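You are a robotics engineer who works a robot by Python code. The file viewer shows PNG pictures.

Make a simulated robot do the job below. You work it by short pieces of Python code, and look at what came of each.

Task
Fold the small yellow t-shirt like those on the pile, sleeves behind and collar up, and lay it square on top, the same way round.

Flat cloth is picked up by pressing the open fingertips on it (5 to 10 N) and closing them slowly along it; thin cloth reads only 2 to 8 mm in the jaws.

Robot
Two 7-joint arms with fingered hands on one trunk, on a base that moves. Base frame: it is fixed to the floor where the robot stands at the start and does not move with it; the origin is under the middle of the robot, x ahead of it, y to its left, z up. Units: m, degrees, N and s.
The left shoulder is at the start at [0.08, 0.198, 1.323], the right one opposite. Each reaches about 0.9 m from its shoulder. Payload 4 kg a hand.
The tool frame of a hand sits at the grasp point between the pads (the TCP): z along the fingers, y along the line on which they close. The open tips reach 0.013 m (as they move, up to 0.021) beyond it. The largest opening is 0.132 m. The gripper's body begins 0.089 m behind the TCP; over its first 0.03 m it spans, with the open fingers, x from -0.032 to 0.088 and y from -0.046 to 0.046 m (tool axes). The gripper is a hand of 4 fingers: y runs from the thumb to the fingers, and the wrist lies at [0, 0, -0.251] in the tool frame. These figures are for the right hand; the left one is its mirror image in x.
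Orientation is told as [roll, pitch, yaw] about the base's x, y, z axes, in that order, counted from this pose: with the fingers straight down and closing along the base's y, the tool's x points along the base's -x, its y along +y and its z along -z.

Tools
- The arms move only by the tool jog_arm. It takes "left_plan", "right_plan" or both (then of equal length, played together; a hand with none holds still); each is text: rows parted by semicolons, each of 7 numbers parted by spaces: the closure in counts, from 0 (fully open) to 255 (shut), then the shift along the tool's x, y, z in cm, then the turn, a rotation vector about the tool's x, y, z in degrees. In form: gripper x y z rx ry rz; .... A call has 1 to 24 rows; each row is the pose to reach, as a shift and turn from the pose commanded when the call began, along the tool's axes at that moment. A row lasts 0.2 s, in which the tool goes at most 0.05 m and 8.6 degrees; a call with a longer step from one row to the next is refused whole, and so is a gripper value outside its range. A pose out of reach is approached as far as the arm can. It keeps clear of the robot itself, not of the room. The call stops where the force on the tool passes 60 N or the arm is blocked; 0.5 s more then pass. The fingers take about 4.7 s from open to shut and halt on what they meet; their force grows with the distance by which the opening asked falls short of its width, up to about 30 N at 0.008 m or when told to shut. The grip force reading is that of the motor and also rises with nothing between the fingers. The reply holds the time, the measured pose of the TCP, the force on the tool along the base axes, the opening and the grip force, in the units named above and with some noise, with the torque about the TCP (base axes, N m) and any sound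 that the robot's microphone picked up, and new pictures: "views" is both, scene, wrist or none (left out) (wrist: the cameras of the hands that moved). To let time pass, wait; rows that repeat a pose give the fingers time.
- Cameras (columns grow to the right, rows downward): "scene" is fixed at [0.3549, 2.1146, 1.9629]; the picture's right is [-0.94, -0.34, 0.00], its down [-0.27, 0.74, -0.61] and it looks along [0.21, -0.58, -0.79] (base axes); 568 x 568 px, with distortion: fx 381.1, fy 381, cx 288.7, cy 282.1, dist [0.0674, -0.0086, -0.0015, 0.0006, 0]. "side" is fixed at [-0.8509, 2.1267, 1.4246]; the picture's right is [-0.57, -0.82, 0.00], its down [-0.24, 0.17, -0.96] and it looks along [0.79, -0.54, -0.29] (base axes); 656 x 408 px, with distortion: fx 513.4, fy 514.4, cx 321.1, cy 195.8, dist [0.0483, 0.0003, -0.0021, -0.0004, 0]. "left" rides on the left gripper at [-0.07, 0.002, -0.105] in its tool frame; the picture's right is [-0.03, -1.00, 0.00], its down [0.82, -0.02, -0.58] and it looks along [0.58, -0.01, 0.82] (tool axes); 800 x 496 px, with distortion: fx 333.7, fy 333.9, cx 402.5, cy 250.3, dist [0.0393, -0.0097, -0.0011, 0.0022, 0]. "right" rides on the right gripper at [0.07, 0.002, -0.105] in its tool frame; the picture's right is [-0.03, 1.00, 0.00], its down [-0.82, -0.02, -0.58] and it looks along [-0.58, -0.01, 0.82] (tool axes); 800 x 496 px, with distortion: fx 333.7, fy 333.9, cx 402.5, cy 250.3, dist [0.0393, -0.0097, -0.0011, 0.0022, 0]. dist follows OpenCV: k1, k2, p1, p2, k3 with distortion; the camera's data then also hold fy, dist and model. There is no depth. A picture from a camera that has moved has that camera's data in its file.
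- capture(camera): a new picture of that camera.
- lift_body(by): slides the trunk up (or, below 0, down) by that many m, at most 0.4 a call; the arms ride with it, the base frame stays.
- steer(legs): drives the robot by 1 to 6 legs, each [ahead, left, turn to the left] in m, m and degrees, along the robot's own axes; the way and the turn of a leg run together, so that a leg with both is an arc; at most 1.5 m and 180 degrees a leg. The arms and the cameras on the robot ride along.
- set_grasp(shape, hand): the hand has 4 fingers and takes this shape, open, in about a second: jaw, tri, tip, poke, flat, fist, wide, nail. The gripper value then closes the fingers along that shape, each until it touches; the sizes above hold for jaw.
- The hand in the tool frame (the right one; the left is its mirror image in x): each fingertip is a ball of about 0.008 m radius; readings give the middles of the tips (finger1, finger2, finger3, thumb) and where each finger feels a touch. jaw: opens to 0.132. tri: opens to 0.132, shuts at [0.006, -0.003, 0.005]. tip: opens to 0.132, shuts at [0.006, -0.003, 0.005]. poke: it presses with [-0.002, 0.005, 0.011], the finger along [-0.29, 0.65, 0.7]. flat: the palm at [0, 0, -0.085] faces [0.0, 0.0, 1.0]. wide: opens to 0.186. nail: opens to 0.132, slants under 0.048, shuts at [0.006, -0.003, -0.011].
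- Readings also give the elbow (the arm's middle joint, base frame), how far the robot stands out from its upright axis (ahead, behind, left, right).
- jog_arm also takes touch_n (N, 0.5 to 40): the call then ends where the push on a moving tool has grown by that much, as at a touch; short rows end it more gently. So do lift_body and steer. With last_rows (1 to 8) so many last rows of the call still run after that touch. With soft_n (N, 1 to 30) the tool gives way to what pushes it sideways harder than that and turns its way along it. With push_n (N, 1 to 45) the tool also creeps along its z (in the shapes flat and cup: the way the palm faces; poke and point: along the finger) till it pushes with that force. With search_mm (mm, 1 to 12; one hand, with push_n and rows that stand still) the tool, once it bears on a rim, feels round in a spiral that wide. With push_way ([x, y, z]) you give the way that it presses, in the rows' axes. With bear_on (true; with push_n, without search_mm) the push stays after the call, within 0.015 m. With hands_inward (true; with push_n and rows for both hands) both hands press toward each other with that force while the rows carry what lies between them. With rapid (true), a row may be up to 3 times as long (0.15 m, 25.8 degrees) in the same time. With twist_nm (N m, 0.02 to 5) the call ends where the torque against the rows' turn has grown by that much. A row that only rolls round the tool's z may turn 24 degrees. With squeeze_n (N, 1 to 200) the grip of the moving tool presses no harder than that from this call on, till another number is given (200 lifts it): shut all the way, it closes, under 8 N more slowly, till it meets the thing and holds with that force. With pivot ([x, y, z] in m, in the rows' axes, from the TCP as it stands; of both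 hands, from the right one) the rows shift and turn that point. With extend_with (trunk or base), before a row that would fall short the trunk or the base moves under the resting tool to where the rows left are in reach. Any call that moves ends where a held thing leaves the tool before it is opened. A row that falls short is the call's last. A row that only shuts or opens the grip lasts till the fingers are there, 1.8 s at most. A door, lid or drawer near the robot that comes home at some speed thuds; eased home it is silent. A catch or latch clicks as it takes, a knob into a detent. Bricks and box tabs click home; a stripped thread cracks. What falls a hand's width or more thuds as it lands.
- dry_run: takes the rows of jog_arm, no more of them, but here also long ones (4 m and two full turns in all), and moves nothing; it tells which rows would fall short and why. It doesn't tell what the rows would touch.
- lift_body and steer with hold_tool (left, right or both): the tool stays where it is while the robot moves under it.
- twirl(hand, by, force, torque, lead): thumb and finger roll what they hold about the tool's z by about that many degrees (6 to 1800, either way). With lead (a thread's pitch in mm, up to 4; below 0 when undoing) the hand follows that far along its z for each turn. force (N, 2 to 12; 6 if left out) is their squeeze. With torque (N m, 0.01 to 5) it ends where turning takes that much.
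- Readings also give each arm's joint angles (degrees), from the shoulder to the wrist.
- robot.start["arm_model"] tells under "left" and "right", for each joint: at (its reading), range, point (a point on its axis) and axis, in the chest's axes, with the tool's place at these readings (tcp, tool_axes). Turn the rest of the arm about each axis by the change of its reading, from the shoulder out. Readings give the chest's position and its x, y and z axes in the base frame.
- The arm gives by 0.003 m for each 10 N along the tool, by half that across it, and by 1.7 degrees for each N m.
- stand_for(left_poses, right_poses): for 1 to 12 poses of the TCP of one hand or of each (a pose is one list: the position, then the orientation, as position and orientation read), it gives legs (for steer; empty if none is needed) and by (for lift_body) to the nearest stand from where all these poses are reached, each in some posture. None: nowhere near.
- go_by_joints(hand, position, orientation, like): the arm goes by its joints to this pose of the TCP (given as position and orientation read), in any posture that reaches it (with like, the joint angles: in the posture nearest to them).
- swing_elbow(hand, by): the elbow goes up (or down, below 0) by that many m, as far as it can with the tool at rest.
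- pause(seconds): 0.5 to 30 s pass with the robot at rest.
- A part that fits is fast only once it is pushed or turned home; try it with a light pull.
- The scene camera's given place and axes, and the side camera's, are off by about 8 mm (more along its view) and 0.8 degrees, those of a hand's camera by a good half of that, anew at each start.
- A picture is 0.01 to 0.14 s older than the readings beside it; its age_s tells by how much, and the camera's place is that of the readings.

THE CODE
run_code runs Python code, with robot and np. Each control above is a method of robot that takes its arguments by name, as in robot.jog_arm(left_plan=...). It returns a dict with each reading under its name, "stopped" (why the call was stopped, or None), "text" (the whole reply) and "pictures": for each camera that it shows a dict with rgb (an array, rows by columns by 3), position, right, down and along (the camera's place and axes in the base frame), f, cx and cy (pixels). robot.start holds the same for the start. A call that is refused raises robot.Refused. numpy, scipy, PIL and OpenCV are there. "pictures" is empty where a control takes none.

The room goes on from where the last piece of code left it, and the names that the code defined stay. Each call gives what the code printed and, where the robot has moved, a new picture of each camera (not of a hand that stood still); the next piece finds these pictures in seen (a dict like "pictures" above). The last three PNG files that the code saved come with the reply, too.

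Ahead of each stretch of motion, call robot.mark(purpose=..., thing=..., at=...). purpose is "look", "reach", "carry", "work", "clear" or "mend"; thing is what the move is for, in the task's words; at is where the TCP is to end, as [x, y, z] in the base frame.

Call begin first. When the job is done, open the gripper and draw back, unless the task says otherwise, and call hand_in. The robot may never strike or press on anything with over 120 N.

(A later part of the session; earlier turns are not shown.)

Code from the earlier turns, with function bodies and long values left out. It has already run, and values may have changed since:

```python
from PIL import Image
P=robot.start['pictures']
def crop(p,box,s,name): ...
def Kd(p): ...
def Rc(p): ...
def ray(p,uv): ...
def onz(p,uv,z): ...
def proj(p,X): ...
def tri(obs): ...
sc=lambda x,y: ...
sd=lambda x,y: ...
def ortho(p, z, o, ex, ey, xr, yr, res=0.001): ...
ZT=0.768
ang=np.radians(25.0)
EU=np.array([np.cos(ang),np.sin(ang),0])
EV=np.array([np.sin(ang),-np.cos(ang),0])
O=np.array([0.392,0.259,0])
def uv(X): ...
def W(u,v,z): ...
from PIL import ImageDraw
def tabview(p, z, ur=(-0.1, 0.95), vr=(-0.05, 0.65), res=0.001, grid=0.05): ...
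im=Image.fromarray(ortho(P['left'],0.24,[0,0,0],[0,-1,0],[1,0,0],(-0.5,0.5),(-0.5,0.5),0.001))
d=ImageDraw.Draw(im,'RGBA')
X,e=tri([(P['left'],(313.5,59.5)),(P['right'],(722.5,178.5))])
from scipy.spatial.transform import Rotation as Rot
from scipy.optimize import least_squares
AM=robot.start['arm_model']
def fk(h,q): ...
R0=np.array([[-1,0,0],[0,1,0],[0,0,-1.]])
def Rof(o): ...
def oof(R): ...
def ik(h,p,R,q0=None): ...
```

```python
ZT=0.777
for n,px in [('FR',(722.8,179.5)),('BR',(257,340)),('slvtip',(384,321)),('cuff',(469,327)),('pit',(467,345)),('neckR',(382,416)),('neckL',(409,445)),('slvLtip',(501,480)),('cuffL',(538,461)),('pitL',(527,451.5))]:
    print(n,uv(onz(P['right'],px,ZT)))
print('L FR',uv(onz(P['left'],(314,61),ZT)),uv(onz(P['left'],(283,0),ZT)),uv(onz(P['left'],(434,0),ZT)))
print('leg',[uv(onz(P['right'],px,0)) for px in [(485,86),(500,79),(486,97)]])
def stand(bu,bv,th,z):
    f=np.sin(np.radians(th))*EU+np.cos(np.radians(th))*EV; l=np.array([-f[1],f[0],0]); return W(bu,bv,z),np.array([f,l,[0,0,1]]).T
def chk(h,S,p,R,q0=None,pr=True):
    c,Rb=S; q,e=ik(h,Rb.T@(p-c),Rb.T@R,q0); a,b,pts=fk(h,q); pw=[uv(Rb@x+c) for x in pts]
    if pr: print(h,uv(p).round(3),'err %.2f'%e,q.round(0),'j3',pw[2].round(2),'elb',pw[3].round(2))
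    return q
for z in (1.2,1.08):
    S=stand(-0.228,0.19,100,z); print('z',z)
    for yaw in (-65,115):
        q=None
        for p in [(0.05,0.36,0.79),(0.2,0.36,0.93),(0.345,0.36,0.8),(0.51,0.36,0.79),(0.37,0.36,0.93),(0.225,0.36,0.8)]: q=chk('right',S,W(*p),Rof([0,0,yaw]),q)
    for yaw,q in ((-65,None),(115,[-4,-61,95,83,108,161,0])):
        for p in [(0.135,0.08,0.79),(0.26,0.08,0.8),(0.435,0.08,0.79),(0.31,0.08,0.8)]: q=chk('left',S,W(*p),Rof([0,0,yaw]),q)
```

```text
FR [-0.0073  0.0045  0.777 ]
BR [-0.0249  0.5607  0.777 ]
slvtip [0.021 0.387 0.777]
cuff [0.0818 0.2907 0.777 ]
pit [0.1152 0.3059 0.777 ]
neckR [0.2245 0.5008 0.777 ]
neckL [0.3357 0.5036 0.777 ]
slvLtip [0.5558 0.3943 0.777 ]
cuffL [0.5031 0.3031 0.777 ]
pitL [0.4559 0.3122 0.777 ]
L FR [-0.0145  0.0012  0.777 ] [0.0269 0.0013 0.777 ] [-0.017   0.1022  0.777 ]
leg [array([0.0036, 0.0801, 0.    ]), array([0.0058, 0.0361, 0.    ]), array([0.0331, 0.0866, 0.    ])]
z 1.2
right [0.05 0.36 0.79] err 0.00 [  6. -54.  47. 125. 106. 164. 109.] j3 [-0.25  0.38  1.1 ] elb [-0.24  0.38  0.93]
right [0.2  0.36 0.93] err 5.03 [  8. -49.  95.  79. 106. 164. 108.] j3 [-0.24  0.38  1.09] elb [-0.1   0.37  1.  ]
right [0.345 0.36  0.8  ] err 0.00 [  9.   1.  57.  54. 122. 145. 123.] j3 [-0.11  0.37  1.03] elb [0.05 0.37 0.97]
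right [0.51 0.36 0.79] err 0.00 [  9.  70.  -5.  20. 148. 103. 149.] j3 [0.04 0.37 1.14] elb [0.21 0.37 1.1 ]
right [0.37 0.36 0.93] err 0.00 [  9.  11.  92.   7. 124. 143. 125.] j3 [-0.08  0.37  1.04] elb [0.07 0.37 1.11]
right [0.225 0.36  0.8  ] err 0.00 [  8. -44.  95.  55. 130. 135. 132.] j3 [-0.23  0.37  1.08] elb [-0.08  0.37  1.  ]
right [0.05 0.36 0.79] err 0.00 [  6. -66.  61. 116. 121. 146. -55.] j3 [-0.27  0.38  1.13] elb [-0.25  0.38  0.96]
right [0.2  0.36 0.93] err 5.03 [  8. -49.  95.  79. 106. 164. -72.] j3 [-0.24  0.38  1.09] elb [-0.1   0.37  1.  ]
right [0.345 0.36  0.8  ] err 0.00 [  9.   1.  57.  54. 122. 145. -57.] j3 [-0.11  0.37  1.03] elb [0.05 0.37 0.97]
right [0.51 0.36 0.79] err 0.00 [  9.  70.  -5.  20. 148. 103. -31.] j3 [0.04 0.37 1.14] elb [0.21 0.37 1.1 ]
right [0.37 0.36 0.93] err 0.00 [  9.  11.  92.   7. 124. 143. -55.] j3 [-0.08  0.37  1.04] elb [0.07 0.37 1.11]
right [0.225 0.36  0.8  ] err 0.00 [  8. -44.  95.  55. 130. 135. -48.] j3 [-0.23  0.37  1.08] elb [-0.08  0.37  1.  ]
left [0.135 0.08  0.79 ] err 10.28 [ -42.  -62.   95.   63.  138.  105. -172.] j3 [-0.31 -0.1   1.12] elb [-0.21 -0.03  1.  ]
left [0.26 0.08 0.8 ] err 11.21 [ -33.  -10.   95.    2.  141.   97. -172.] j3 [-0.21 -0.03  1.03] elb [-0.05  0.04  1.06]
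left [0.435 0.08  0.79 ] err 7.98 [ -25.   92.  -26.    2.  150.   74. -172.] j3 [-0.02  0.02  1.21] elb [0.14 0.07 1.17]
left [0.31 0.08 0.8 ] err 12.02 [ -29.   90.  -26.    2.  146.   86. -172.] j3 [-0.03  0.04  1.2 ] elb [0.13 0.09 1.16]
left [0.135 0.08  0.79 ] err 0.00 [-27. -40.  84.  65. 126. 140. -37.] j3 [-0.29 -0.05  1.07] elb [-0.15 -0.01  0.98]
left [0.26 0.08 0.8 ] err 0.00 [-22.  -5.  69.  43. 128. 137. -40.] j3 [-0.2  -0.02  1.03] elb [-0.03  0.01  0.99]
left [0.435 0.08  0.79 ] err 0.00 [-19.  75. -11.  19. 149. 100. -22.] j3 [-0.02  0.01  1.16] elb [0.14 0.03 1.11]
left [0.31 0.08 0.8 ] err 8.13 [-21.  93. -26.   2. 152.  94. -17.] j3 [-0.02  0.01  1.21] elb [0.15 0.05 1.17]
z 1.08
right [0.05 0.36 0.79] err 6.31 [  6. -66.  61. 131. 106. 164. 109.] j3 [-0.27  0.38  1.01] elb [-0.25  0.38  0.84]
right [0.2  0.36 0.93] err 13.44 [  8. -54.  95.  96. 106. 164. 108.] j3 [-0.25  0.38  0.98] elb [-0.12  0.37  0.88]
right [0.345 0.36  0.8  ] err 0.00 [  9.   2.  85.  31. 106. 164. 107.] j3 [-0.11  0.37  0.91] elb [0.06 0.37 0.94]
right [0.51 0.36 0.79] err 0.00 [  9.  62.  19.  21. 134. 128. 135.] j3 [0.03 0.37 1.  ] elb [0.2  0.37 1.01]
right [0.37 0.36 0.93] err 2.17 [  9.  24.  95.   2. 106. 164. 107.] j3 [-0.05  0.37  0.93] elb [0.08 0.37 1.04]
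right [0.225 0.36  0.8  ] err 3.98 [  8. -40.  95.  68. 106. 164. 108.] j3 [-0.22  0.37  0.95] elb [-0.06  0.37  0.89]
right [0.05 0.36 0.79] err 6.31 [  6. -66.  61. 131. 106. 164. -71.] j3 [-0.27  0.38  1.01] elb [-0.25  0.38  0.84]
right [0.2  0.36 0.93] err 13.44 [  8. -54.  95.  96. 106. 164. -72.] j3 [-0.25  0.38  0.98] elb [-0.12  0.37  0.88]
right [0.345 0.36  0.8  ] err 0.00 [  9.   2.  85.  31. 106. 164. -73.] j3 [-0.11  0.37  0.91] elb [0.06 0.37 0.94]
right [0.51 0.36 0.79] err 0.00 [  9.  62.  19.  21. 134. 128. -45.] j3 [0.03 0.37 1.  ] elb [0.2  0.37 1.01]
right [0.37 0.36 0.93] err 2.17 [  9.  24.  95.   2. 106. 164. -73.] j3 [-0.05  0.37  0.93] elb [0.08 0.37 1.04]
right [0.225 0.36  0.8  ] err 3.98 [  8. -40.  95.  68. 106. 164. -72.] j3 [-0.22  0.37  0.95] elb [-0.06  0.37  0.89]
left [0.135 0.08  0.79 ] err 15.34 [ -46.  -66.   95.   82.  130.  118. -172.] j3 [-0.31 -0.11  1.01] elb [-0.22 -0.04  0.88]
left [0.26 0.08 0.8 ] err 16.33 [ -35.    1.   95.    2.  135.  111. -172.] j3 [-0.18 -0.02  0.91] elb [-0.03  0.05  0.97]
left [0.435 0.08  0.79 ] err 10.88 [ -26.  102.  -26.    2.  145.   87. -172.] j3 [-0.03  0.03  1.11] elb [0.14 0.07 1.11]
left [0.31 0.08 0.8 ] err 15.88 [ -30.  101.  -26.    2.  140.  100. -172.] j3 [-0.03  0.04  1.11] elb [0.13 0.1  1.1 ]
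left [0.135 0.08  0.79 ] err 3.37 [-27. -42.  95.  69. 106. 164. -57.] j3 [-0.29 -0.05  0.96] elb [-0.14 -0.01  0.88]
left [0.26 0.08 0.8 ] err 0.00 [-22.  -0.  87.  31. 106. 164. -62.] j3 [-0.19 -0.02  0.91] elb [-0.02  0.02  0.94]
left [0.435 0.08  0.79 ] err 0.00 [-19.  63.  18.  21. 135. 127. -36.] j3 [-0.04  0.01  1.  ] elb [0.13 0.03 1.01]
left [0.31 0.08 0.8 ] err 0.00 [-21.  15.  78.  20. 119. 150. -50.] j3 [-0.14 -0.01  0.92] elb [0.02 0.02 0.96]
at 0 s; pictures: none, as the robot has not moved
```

```python
last=dict(robot.start)
def pose(h,r=None):
    r=r or last; return np.array(r[h+'_position'],float),Rof(r[h+'_orientation'])
def rows(h,seq,ref=None):
    p0,Rr=ref or pose(h); out=[]
    for g,p,R in seq:
        d=Rr.T@(np.array(p)-p0)*100; rv=Rot.from_matrix(Rr.T@R).as_rotvec(degrees=True)
        out.append('%d %.3f %.3f %.3f %.3f %.3f %.3f'%(int(round(g)),*d,*rv))
    return '; '.join(out)
def ease(n,k=0.6):
    t=np.arange(1,n+1)/n; return (1-k)*t+k*(0.5-0.5*np.cos(np.pi*t))
def slerp(Ra,Rb,s): return Ra@Rot.from_rotvec(s*Rot.from_matrix(Ra.T@Rb).as_rotvec()).as_matrix()
def line(a,b,n,g0,g1=None):
    g1=g0 if g1 is None else g1
    return [(g0+(g1-g0)*(i+1)/n,a[0]+(b[0]-a[0])*s,slerp(a[1],b[1],s)) for i,s in enumerate(ease(n))]
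def brief(r):
    print('t',r['t'],'stopped',r['stopped'],'base',r['robot x, y, heading'],'chest',r['chest position'],'out',r['stands out'])
    for h in ('left','right'):
        print(' ',h,'uv',uv(r[h+'_position']),'o',r[h+'_orientation'],'F',r[h+'_contact_force'],'w',r[h+'_width'],'g',r[h+'_grasp_force'],'q',r[h+'_joint angles'])
def jog(L=None,R=None,quiet=False,**kw):
    global last
    a={}
    if L: a['left_plan']=rows('left',L)
    if R: a['right_plan']=rows('right',R)
    kw.setdefault('views','none')
    r=robot.jog_arm(**a,**kw); last=r
    if not quiet: brief(r)
    return r
def dry(L=None,R=None):
    a={}
    if L: a['left_plan']=rows('left',L)
    if R: a['right_plan']=rows('right',R)
    return robot.dry_run(**a)['text']
Lq=line(pose('left'),(np.array([0.38,0.05,0.90]),Rof([0,0,80])),14,0,149)
Rq=line(pose('right'),(np.array([0.26,-0.21,0.90]),Rof([0,0,80])),14,0,149)
t=dry(Lq,Rq); print(t)
```

```text
every row is in reach
left fingertips at the last pose, as now bent (base frame): [[0.31, 0.08, 0.895], [0.303, 0.045, 0.895], [0.449, 0.019, 0.895], [0.455, 0.055, 0.895]]
right fingertips at the last pose, as now bent (base frame): [[0.183, -0.215, 0.895], [0.19, -0.18, 0.895], [0.335, -0.205, 0.895], [0.329, -0.241, 0.895]]
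at 0 s; pictures: scene, side
```

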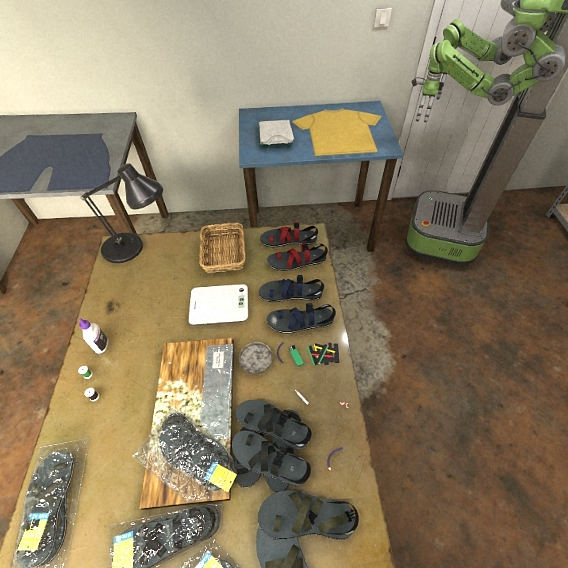

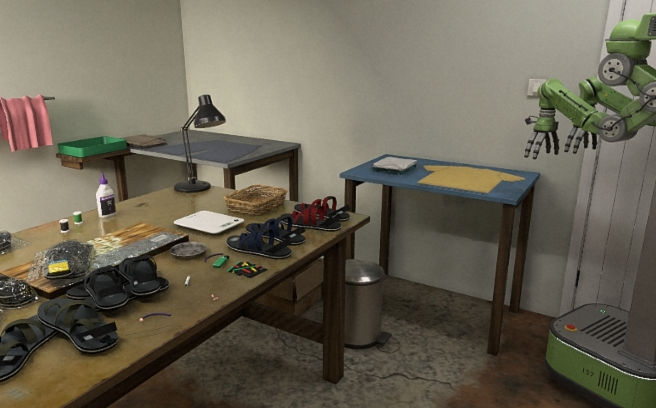

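```python
robot.mark(purpose='reach',thing='small yellow t-shirt (near sleeve and hem corner)',at=W(0.075,0.365,0.90).tolist())
r=jog(Lq,Rq,views='both'); print(r['text'])
P1=r['pictures']
print(robot.stand_for(left_poses=[list(W(0.435,0.08,0.79))+[0,0,115]],right_poses=[list(W(0.51,0.36,0.79))+[0,0,115]])['text'])
```

```text
t 3.5 stopped None base [-0.0007, -0.0027, 0.1] chest [0.0007, -0.0003, 1.3221] out [0.45, 0.28, 0.31, 0.31]
  left uv [-0.0995  0.185   0.9005] o [-0.1, 0.2, 80.0] F [0.3, -0.6, 0.8] w 0.05 g 0.0 q [-26.2, -31.0, 66.2, 78.7, 118.1, 150.4, -45.9]
  right uv [-0.3182  0.3699  0.9002] o [-0.1, -0.1, 79.9] F [1.3, 2.4, -0.1] w 0.0496 g 0.1 q [4.3, -67.6, 66.7, 109.3, 127.2, 138.6, -47.1]
t: 3.5
left_position: [0.38, 0.0493, 0.9005]
left_orientation: [-0.1, 0.2, 80.0]
left_contact_force: [0.3, -0.6, 0.8]
left_ft_torque: [-0.02, 0.19, -0.03]
left_width: 0.05
left_grasp_force: 0.0
left_shape: jaw
left_fingertips: [[-0.0186, 0.0309, 0.0033], [0.018, 0.0313, 0.0037], [0.0183, -0.0303, 0.0045], [-0.0167, -0.0328, 0.0055]]
left_joint angles: [-26.2, -31.0, 66.2, 78.7, 118.1, 150.4, -45.9]
left_elbow: [0.116, 0.18, 1.062]
right_position: [0.2599, -0.2107, 0.9002]
right_orientation: [-0.1, -0.1, 79.9]
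right_contact_force: [1.3, 2.4, -0.1]
right_ft_torque: [-0.52, 0.24, 0.21]
right_width: 0.0496
right_grasp_force: 0.1
right_shape: jaw
right_fingertips: [[0.0179, 0.0297, 0.0046], [-0.0179, 0.0292, 0.0052], [-0.0187, -0.03, 0.0054], [0.0181, -0.0331, 0.0047]]
right_joint angles: [4.3, -67.6, 66.7, 109.3, 127.2, 138.6, -47.1]
right_elbow: [-0.042, -0.188, 1.09]
left joints allow a turn about the tool's z of: [140.0, -230.0]
right joints allow a turn about the tool's z of: [240.0, -120.0]
trunk travel left (down, up): [-0.732, 0.108]
robot x, y, heading: [-0.0007, -0.0027, 0.1]
stands out: [0.45, 0.28, 0.31, 0.31]
chest position: [0.0007, -0.0003, 1.3221]
chest axes: [[1.0, 0.0, -0.0005], [0.0, 1.0, 0.0002], [0.0005, -0.0002, 1.0]]
legs: None
by: None
at 4 s; pictures: scene, right, left, side
```

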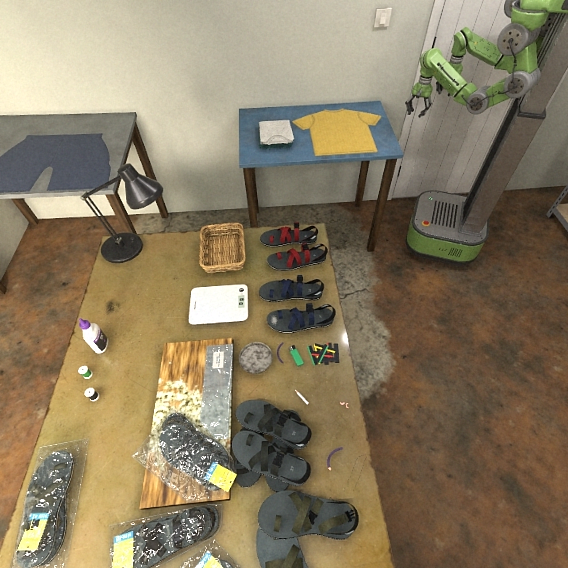

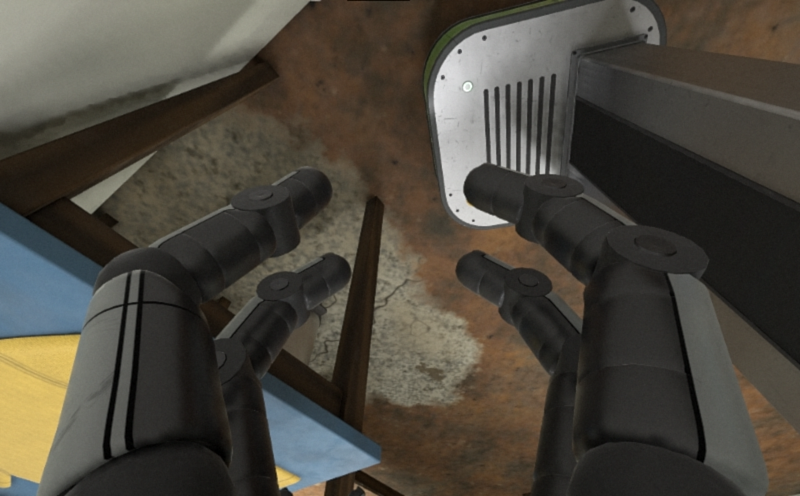

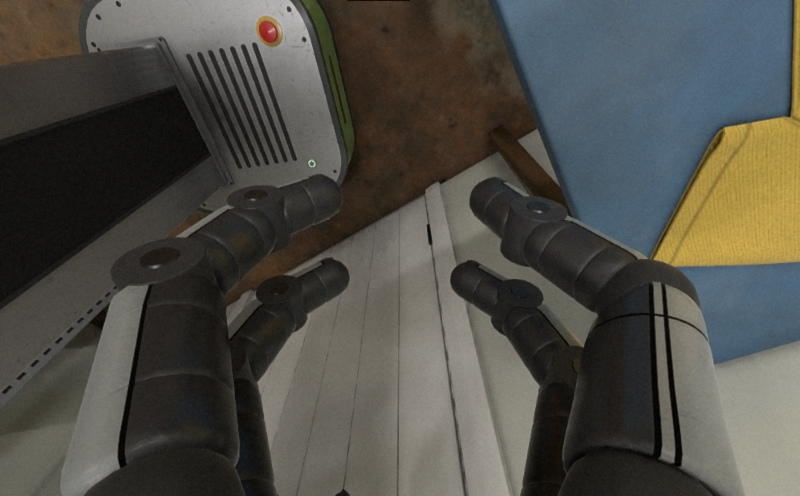

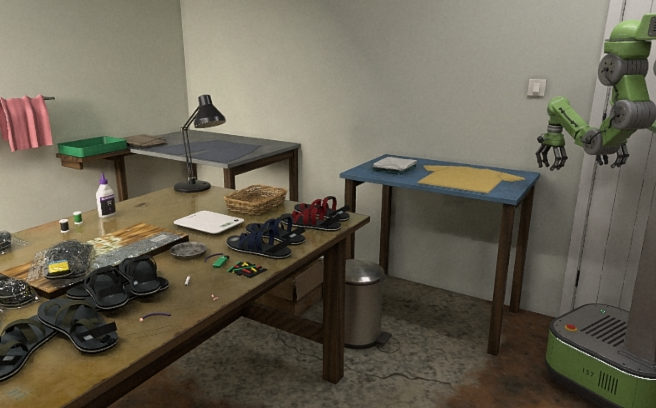

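```python
tabview(P1['right'],0.0,(-0.8,0.3),(-0.3,0.7),0.001,0.05).save('a.png')
tabview(P1['left'],0.0,(-0.8,0.3),(-0.3,0.7),0.001,0.05).save('b.png')
X,e=tri([(P1['left'],(311.5,163)),(P1['right'],(467.5,86)),(P['left'],(522,152))]); print('led',X,e)
for px in [(428,100),(433,140),(444,205),(500,18),(560,3)]: print(onz(P1['right'],px,X[2]))
for px in [(327,60),(340,130),(81,30)]: print(onz(P1['left'],px,X[2]))
for n,obs in {'cuff':[(P1['left'],(723,126)),(P['right'],(469,327))],'pit':[(P1['left'],(794,117)),(P['right'],(467,345))],'tip':[(P1['left'],(649,263)),(P['right'],(384,321))],'FR':[(P1['right'],(380,461)),(P['left'],(314,61)),(P['right'],(722.8,179.5))]}.items():
    X,e=tri(obs); print(n,uv(X),e)
```

```text
led [ 0.14   -0.1268  0.2563] [0.0036, 0.0051, 0.0069]
[ 0.2269 -0.1193  0.2563]
[ 0.2286 -0.0364  0.2563]
[0.2253 0.1288 0.2563]
[ 0.0785 -0.227   0.2563]
[-0.0251 -0.2261  0.2563]
[0.2333 0.0628 0.2563]
[ 0.224  -0.0684  0.2563]
[-0.2002  0.1712  0.2563]
cuff [0.0715 0.2884 0.7857] [0.0004, 0.0004]
pit [0.1046 0.3038 0.7868] [0.001, 0.001]
tip [0.0142 0.3828 0.7829] [0.0011, 0.0011]
FR [-0.0107  0.0062  0.7803] [0.0046, 0.0055, 0.0009]
at 4 s; pictures: a.png, b.png
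```

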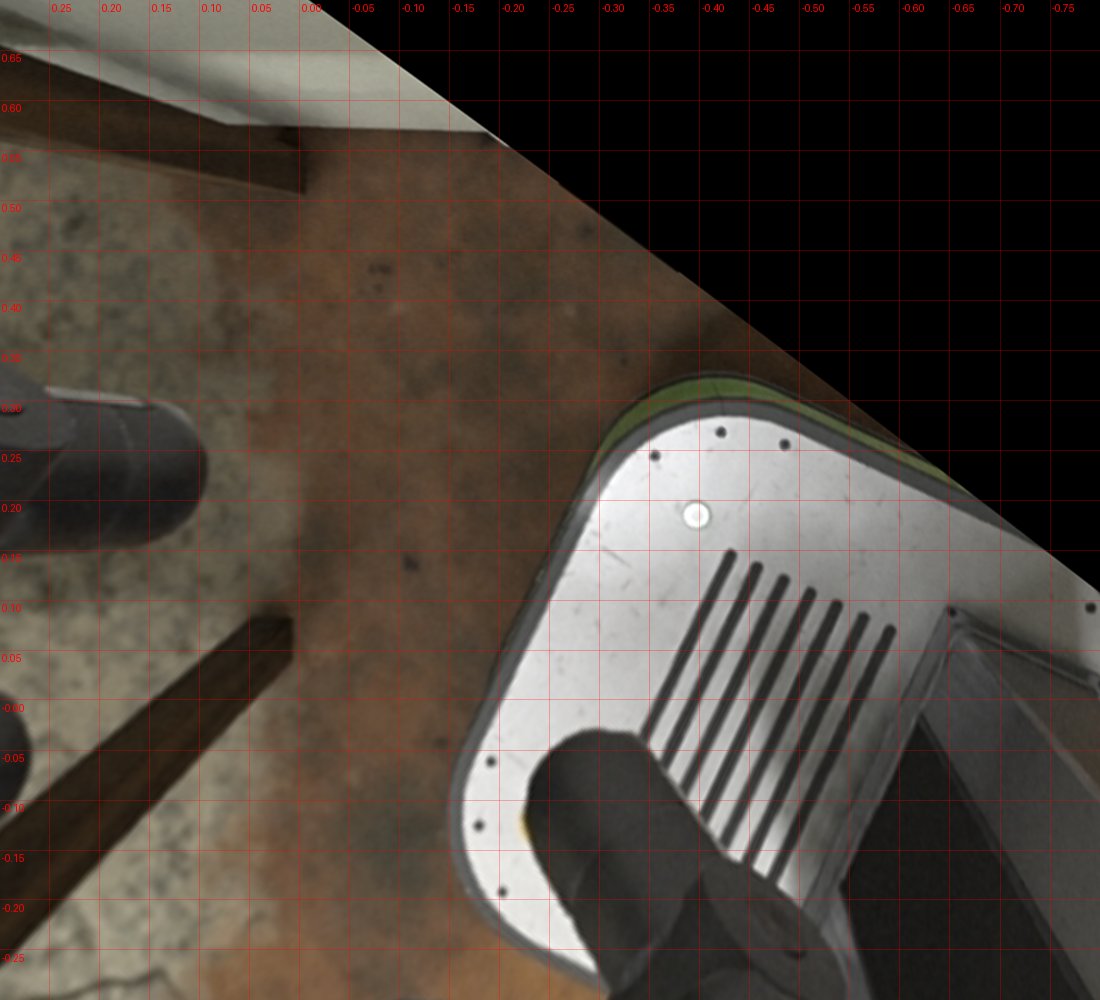

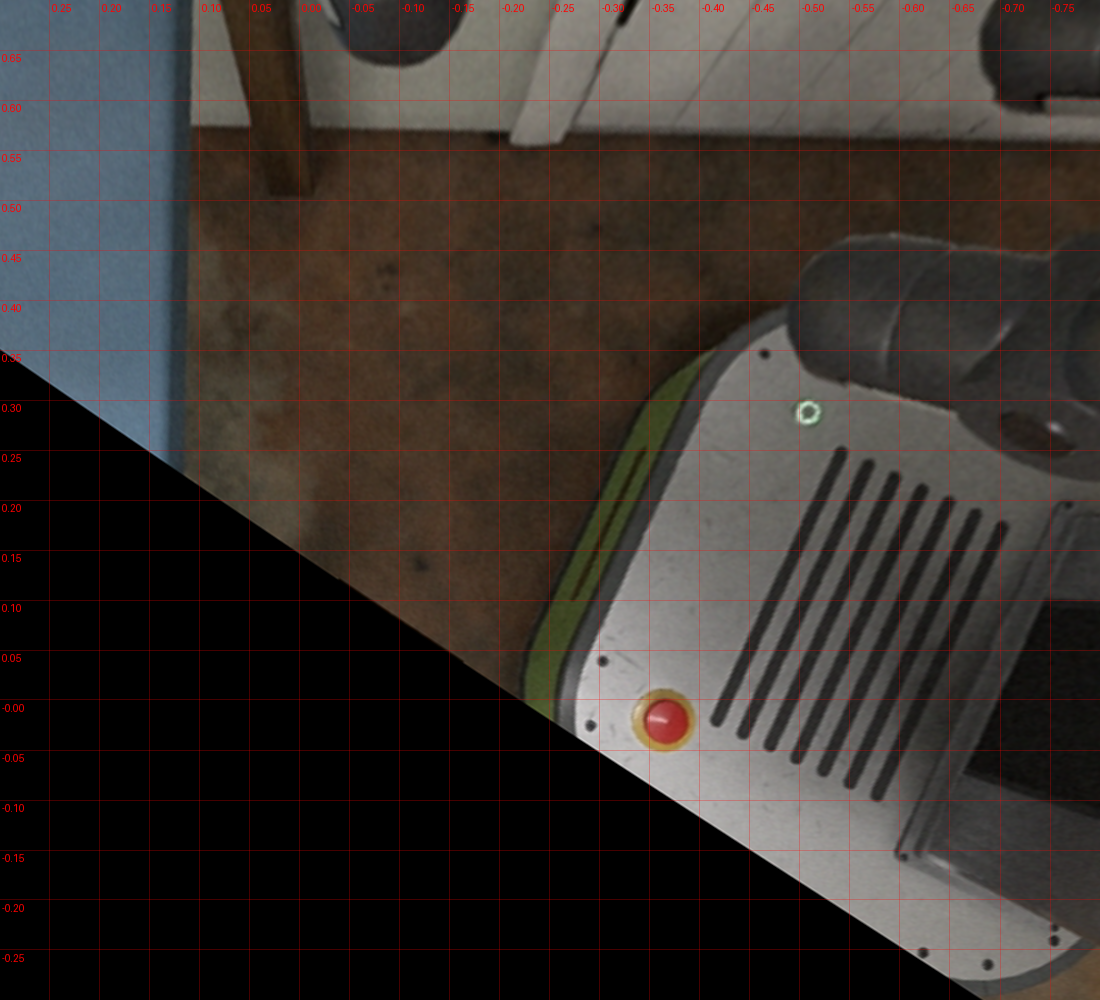

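```python
def legto(bu,bv,th):
    x,y,hd=last['robot x, y, heading']; tgt=W(bu,bv,0); hd2=th-65.0
    dth=np.radians(hd2-hd); d=Rot.from_euler('z',-(np.radians(hd)+dth/2)).apply(tgt-np.array([x,y,0]))
    s=np.sinc(dth/2/np.pi); return [float(d[0]/s),float(d[1]/s),float(np.degrees(dth))]
def base_uv():
    x,y,hd=last['robot x, y, heading']; return uv([x,y,0])[:2],hd+65
lg=legto(-0.30,0.17,100); print(lg)
last=robot.steer(legs=[lg]); brief(last); print(base_uv())
P2={c:robot.capture(camera=c)['pictures'][c] for c in ('left','right')}
```

```text
[0.18068921245908712, -0.0775515666627312, 34.9]
t 5.8 stopped None base [0.1921, -0.0237, 34.5] chest [0.1908, -0.0211, 1.3221] out [0.45, 0.28, 0.31, 0.3]
  left uv [0.0657 0.0573 0.9007] o [-0.2, 0.2, 114.4] F [0.1, -0.1, 0.0] w 0.055 g 0.1 q [-26.2, -31.0, 66.1, 78.8, 118.1, 150.3, -45.9]
  right uv [-0.01    0.3333  0.9004] o [-0.2, -0.1, 114.3] F [-0.7, 0.9, 1.9] w 0.0546 g 0.1 q [4.1, -67.6, 66.6, 109.3, 127.2, 138.6, -46.9]
(array([-0.3006,  0.1717]), 99.5)
at 6 s; pictures: scene, right, left, side
```

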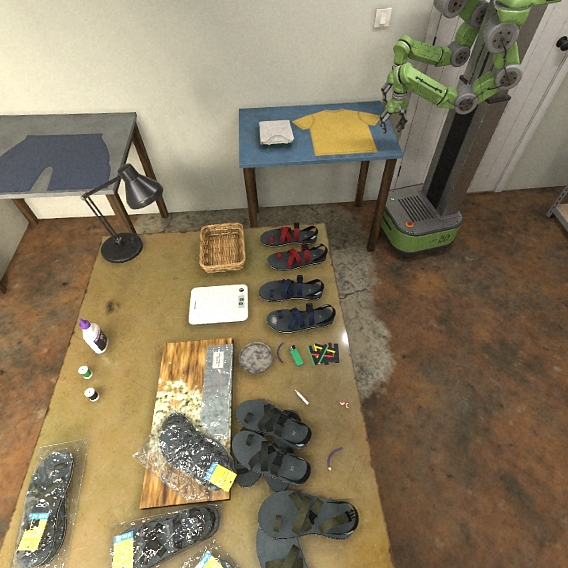

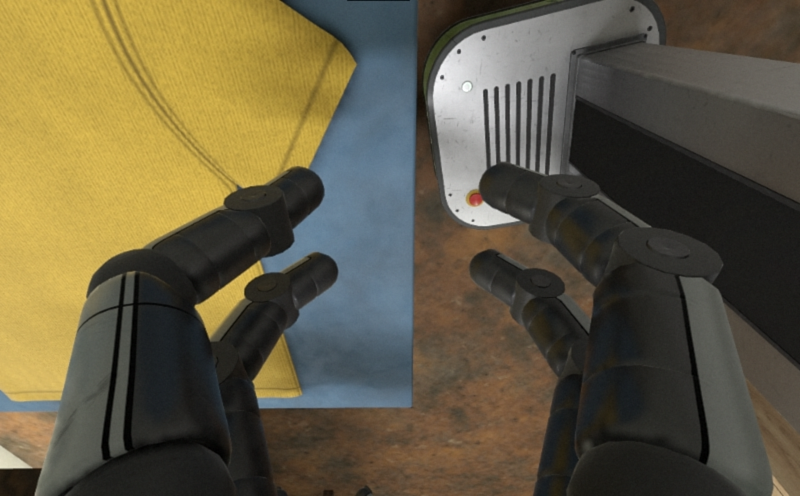

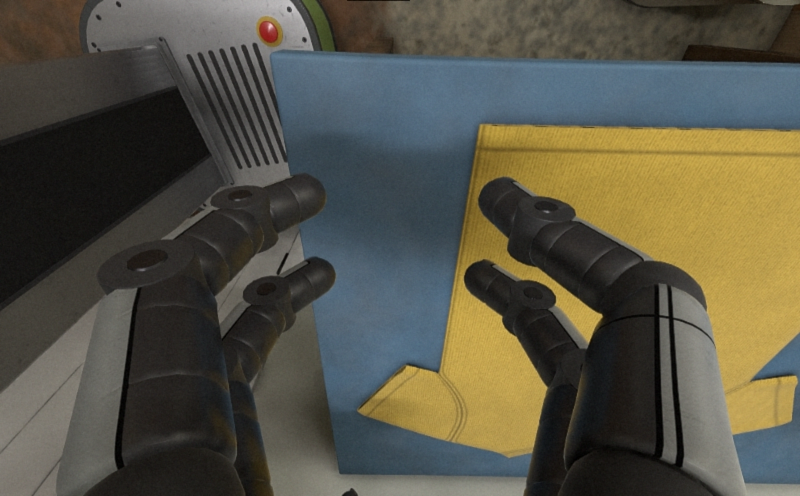

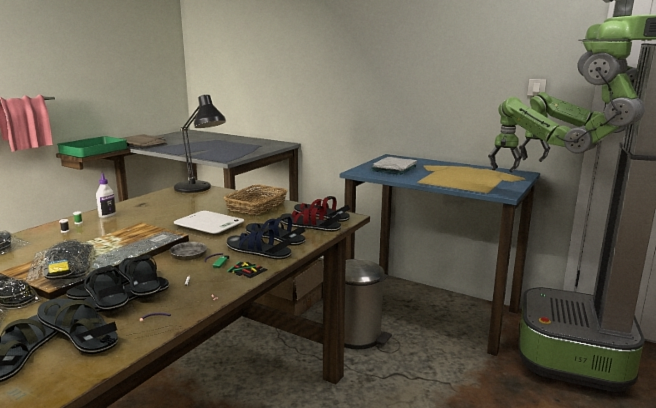

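```python
lg=legto(-0.238,0.19,100); print(lg)
last=robot.steer(legs=[lg]); brief(last); print(base_uv())
P3={c:robot.capture(camera=c)['pictures'][c] for c in ('left','right')}
tabview(P3['left'],0.784).save('a.png'); tabview(P3['right'],0.784).save('b.png'); tabview(P2['left'],0.784).save('c.png')
```

```text
[0.05864674598517872, -0.028613323584515175, 0.5]
t 9.0 stopped stopped in leg 1: the robot was blocked (the scanner: something stands in the base's way); the commanded pose is now the measured one base [0.2313, -0.013, 34.6] chest [0.2326, -0.0144, 1.3221] out [0.45, 0.28, 0.31, 0.3]
  left uv [0.1051 0.067  0.9   ] o [-0.1, 0.2, 114.7] F [-0.3, 0.4, 0.0] w 0.055 g 0.0 q [-26.2, -31.0, 66.1, 78.8, 118.1, 150.3, -45.9]
  right uv [0.0309 0.3434 0.8999] o [-0.1, -0.1, 114.6] F [-0.2, -0.2, 1.6] w 0.0546 g 0.1 q [4.1, -67.6, 66.6, 109.3, 127.2, 138.6, -46.9]
(array([-0.2606,  0.1786]), 99.6)
at 9 s; pictures: scene, right, left, side, a.png, b.png, c.png
```

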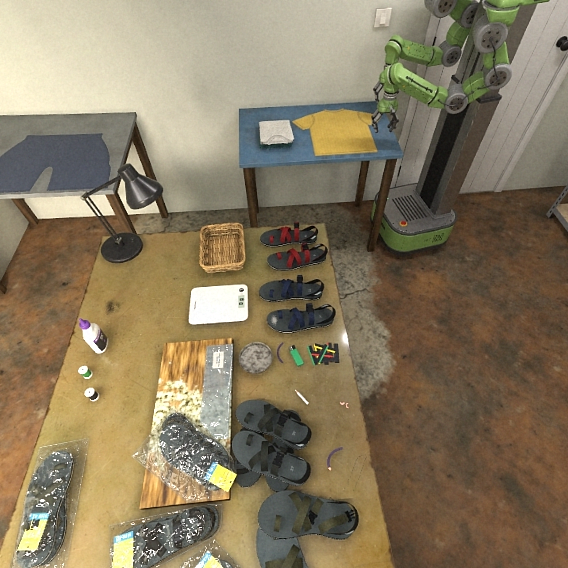

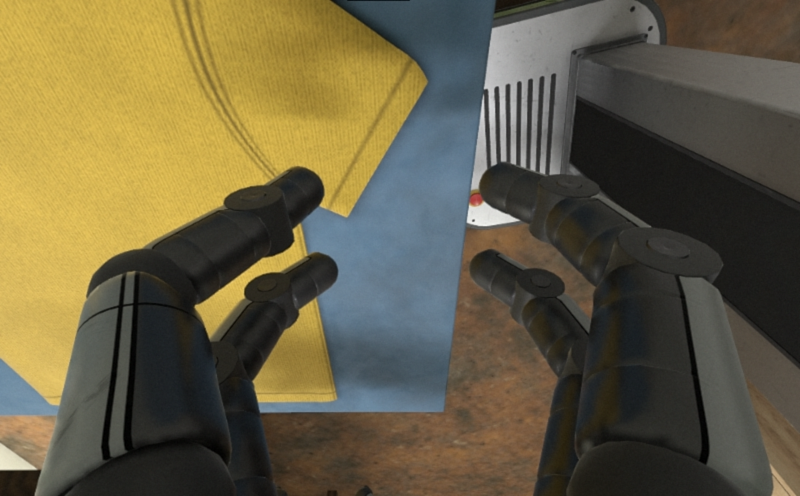

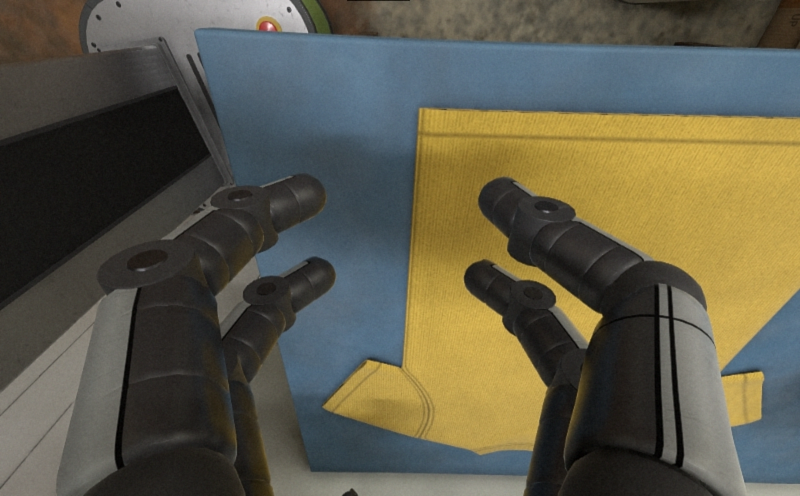

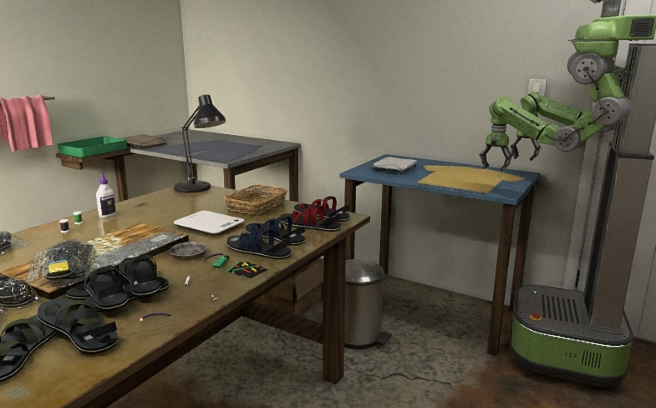

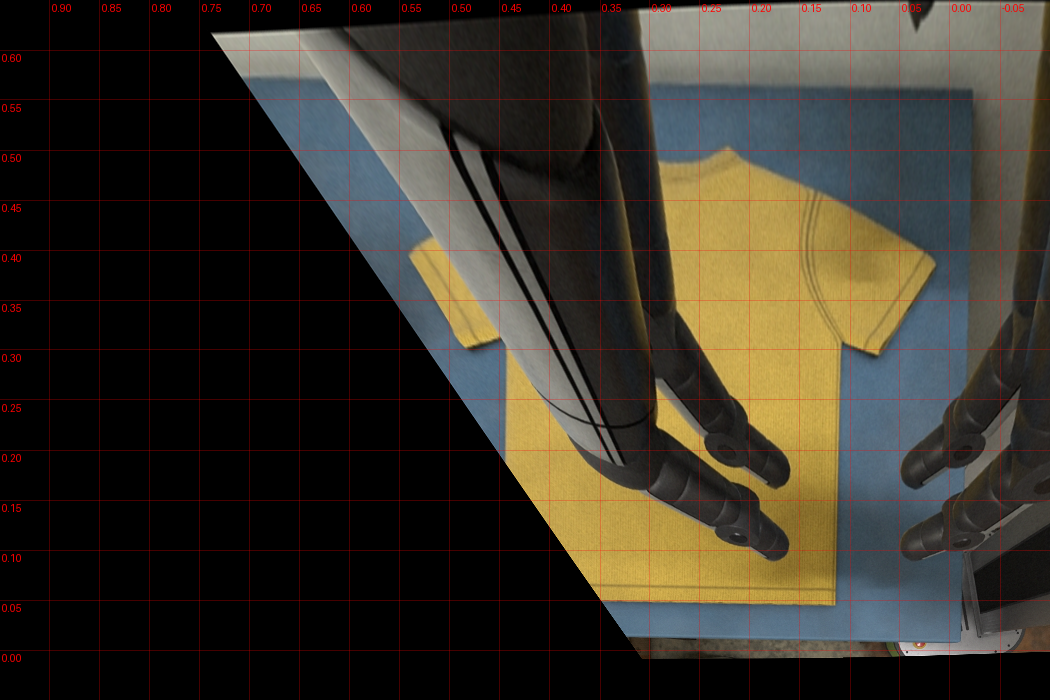

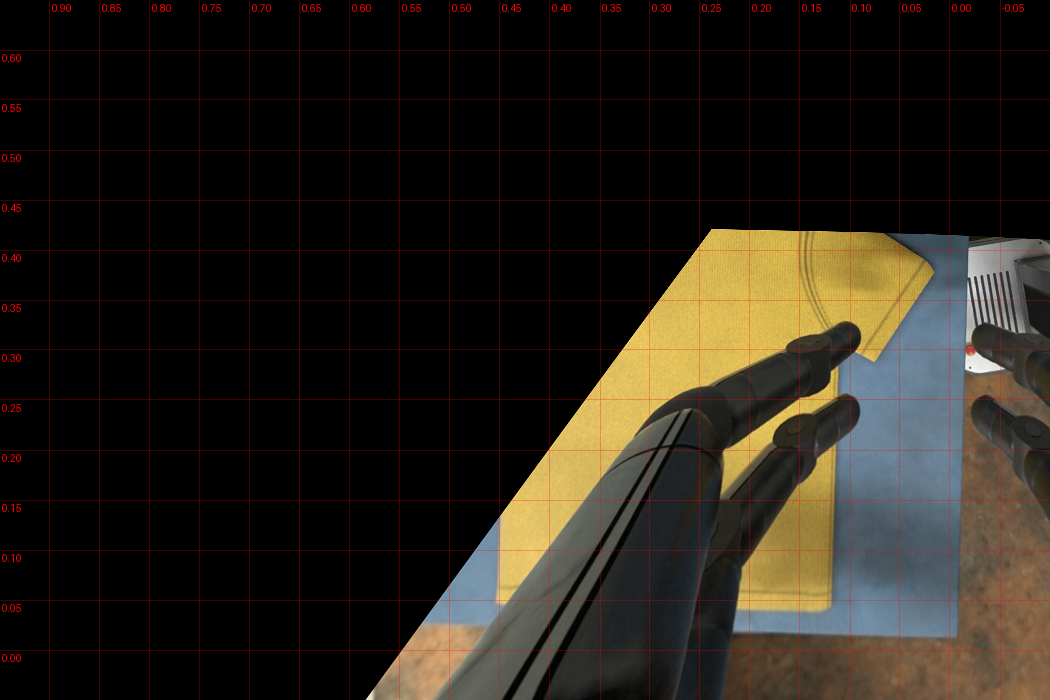

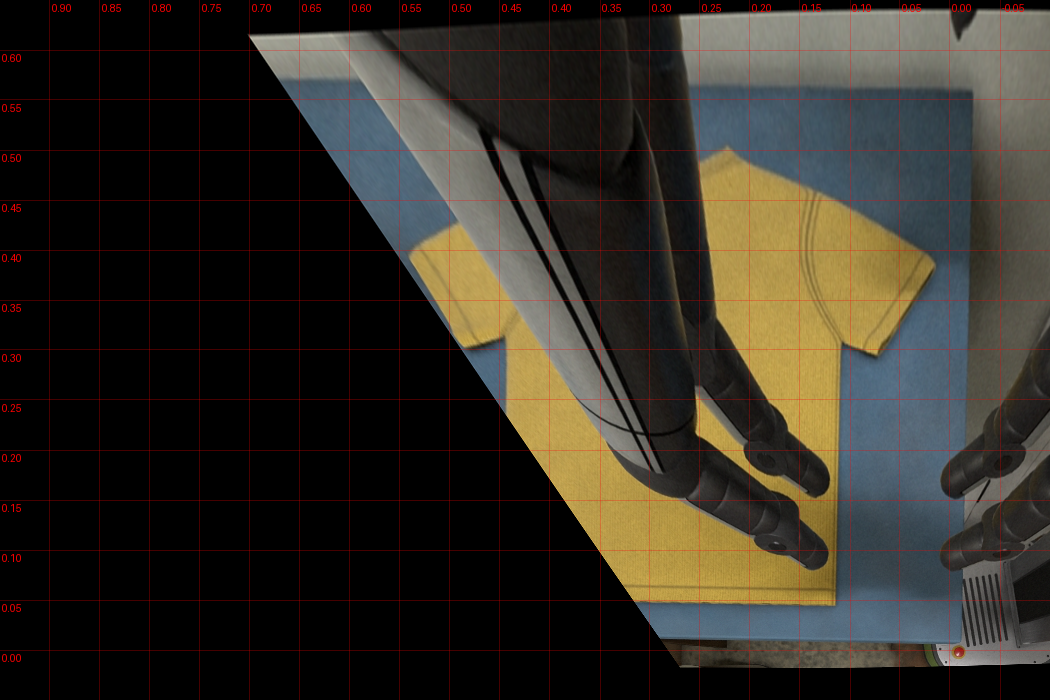

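```python
ang=np.radians(24.0); EU=np.array([np.cos(ang),np.sin(ang),0]); EV=np.array([np.sin(ang),-np.cos(ang),0]); O=np.array([0.392,0.259,0])
YAW=114.0; HOFF=66.0
def legto(bu,bv,th):
    x,y,hd=last['robot x, y, heading']; tgt=W(bu,bv,0); hd2=th-HOFF
    dth=np.radians(hd2-hd); d=Rot.from_euler('z',-(np.radians(hd)+dth/2)).apply(tgt-np.array([x,y,0]))
    s=np.sinc(dth/2/np.pi); return [float(d[0]/s),float(d[1]/s),float(np.degrees(dth))]
def base_uv():
    x,y,hd=last['robot x, y, heading']; return uv([x,y,0])[:2],hd+HOFF
print(base_uv())
for n,obs in {'hemR':[(P3['left'],(419,108)),(P2['left'],(480,124)),(P3['right'],(337,400)),(P2['right'],(302,396))],
 'tip':[(P3['left'],(322,408)),(P3['right'],(428,81)),(P2['right'],(357,65))],
 'cuff':[(P3['left'],(367,360)),(P3['right'],(348,219)),(P1['left'],(723,126))],
 'pit':[(P3['left'],(402,367)),(P1['left'],(794,117))],
 'FR':[(P3['left'],(195,30)),(P3['right'],(444,412)),(P2['left'],(271,53)),(P2['right'],(412,407))]}.items():
    X,e=tri(obs); print(n,uv(X),e)
for n,c,px in [('hemL','right',(50,402)),('tipL','left',(762,421)),('cuffL','left',(762,372)),('pitL','left',(722,375)),('neckR','left',(479,455))]: print(n,uv(onz(P3[c],px,0.784)))
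crop(P3['left'],(400,85,680,160),4,'a.png')
```

```text
(array([-0.2574,  0.1831]), 100.6)
hemR [0.1175 0.043  0.7864] [0.0017, 0.0019, 0.0018, 0.0018]
tip [0.0226 0.3788 0.7896] [0.0006, 0.0003, 0.0008]
cuff [0.0779 0.2877 0.7875] [0.0018, 0.0016, 0.0027]
pit [0.1147 0.307  0.7827] [0.0006, 0.0006]
FR [-0.0087  0.009   0.7825] [0.0009, 0.0008, 0.0011, 0.0011]
hemL [0.4527 0.0442 0.784 ]
tipL [0.5536 0.3907 0.784 ]
cuffL [0.4924 0.2959 0.784 ]
pitL [0.4553 0.3031 0.784 ]
neckR [0.2301 0.5013 0.784 ]
at 9 s; pictures: a.png
```

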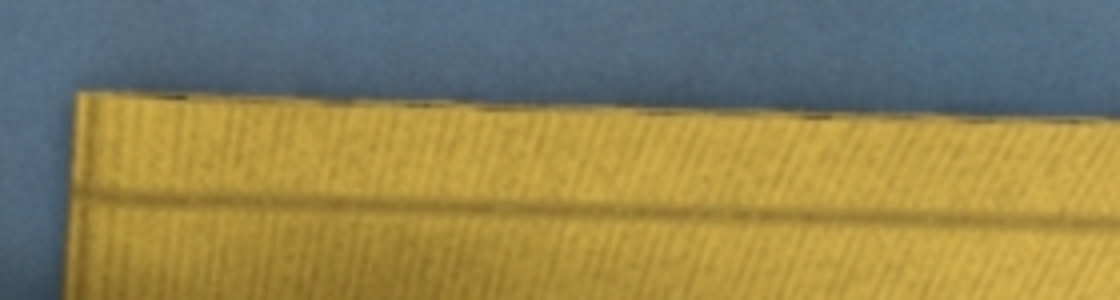

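```python
def cropx(p,box,s,name,gain=1.0):
    a=p['rgb'][box[1]:box[3],box[0]:box[2]].astype(float); a=np.clip((a-a.mean((0,1)))*gain+a.mean((0,1)),0,255).astype(np.uint8)
    im=Image.fromarray(a); im.resize((im.width*s,im.height*s),Image.LANCZOS).save(name)
cropx(P1['left'],(630,90,800,280),5,'a.png',1.3)
cropx(P['right'],(370,305,490,365),10,'b.png',1.3)
g=P3['left']['rgb'].astype(float).sum(2)
xs=np.arange(420,798); prof=[g[100:128,x].min() for x in xs]
im=Image.fromarray(P3['left']['rgb'][95:130,410:800]).resize((390*3,35*12),Image.LANCZOS); im.save('c.png')
```

```text
at 9 s; pictures: a.png, b.png, c.png
```

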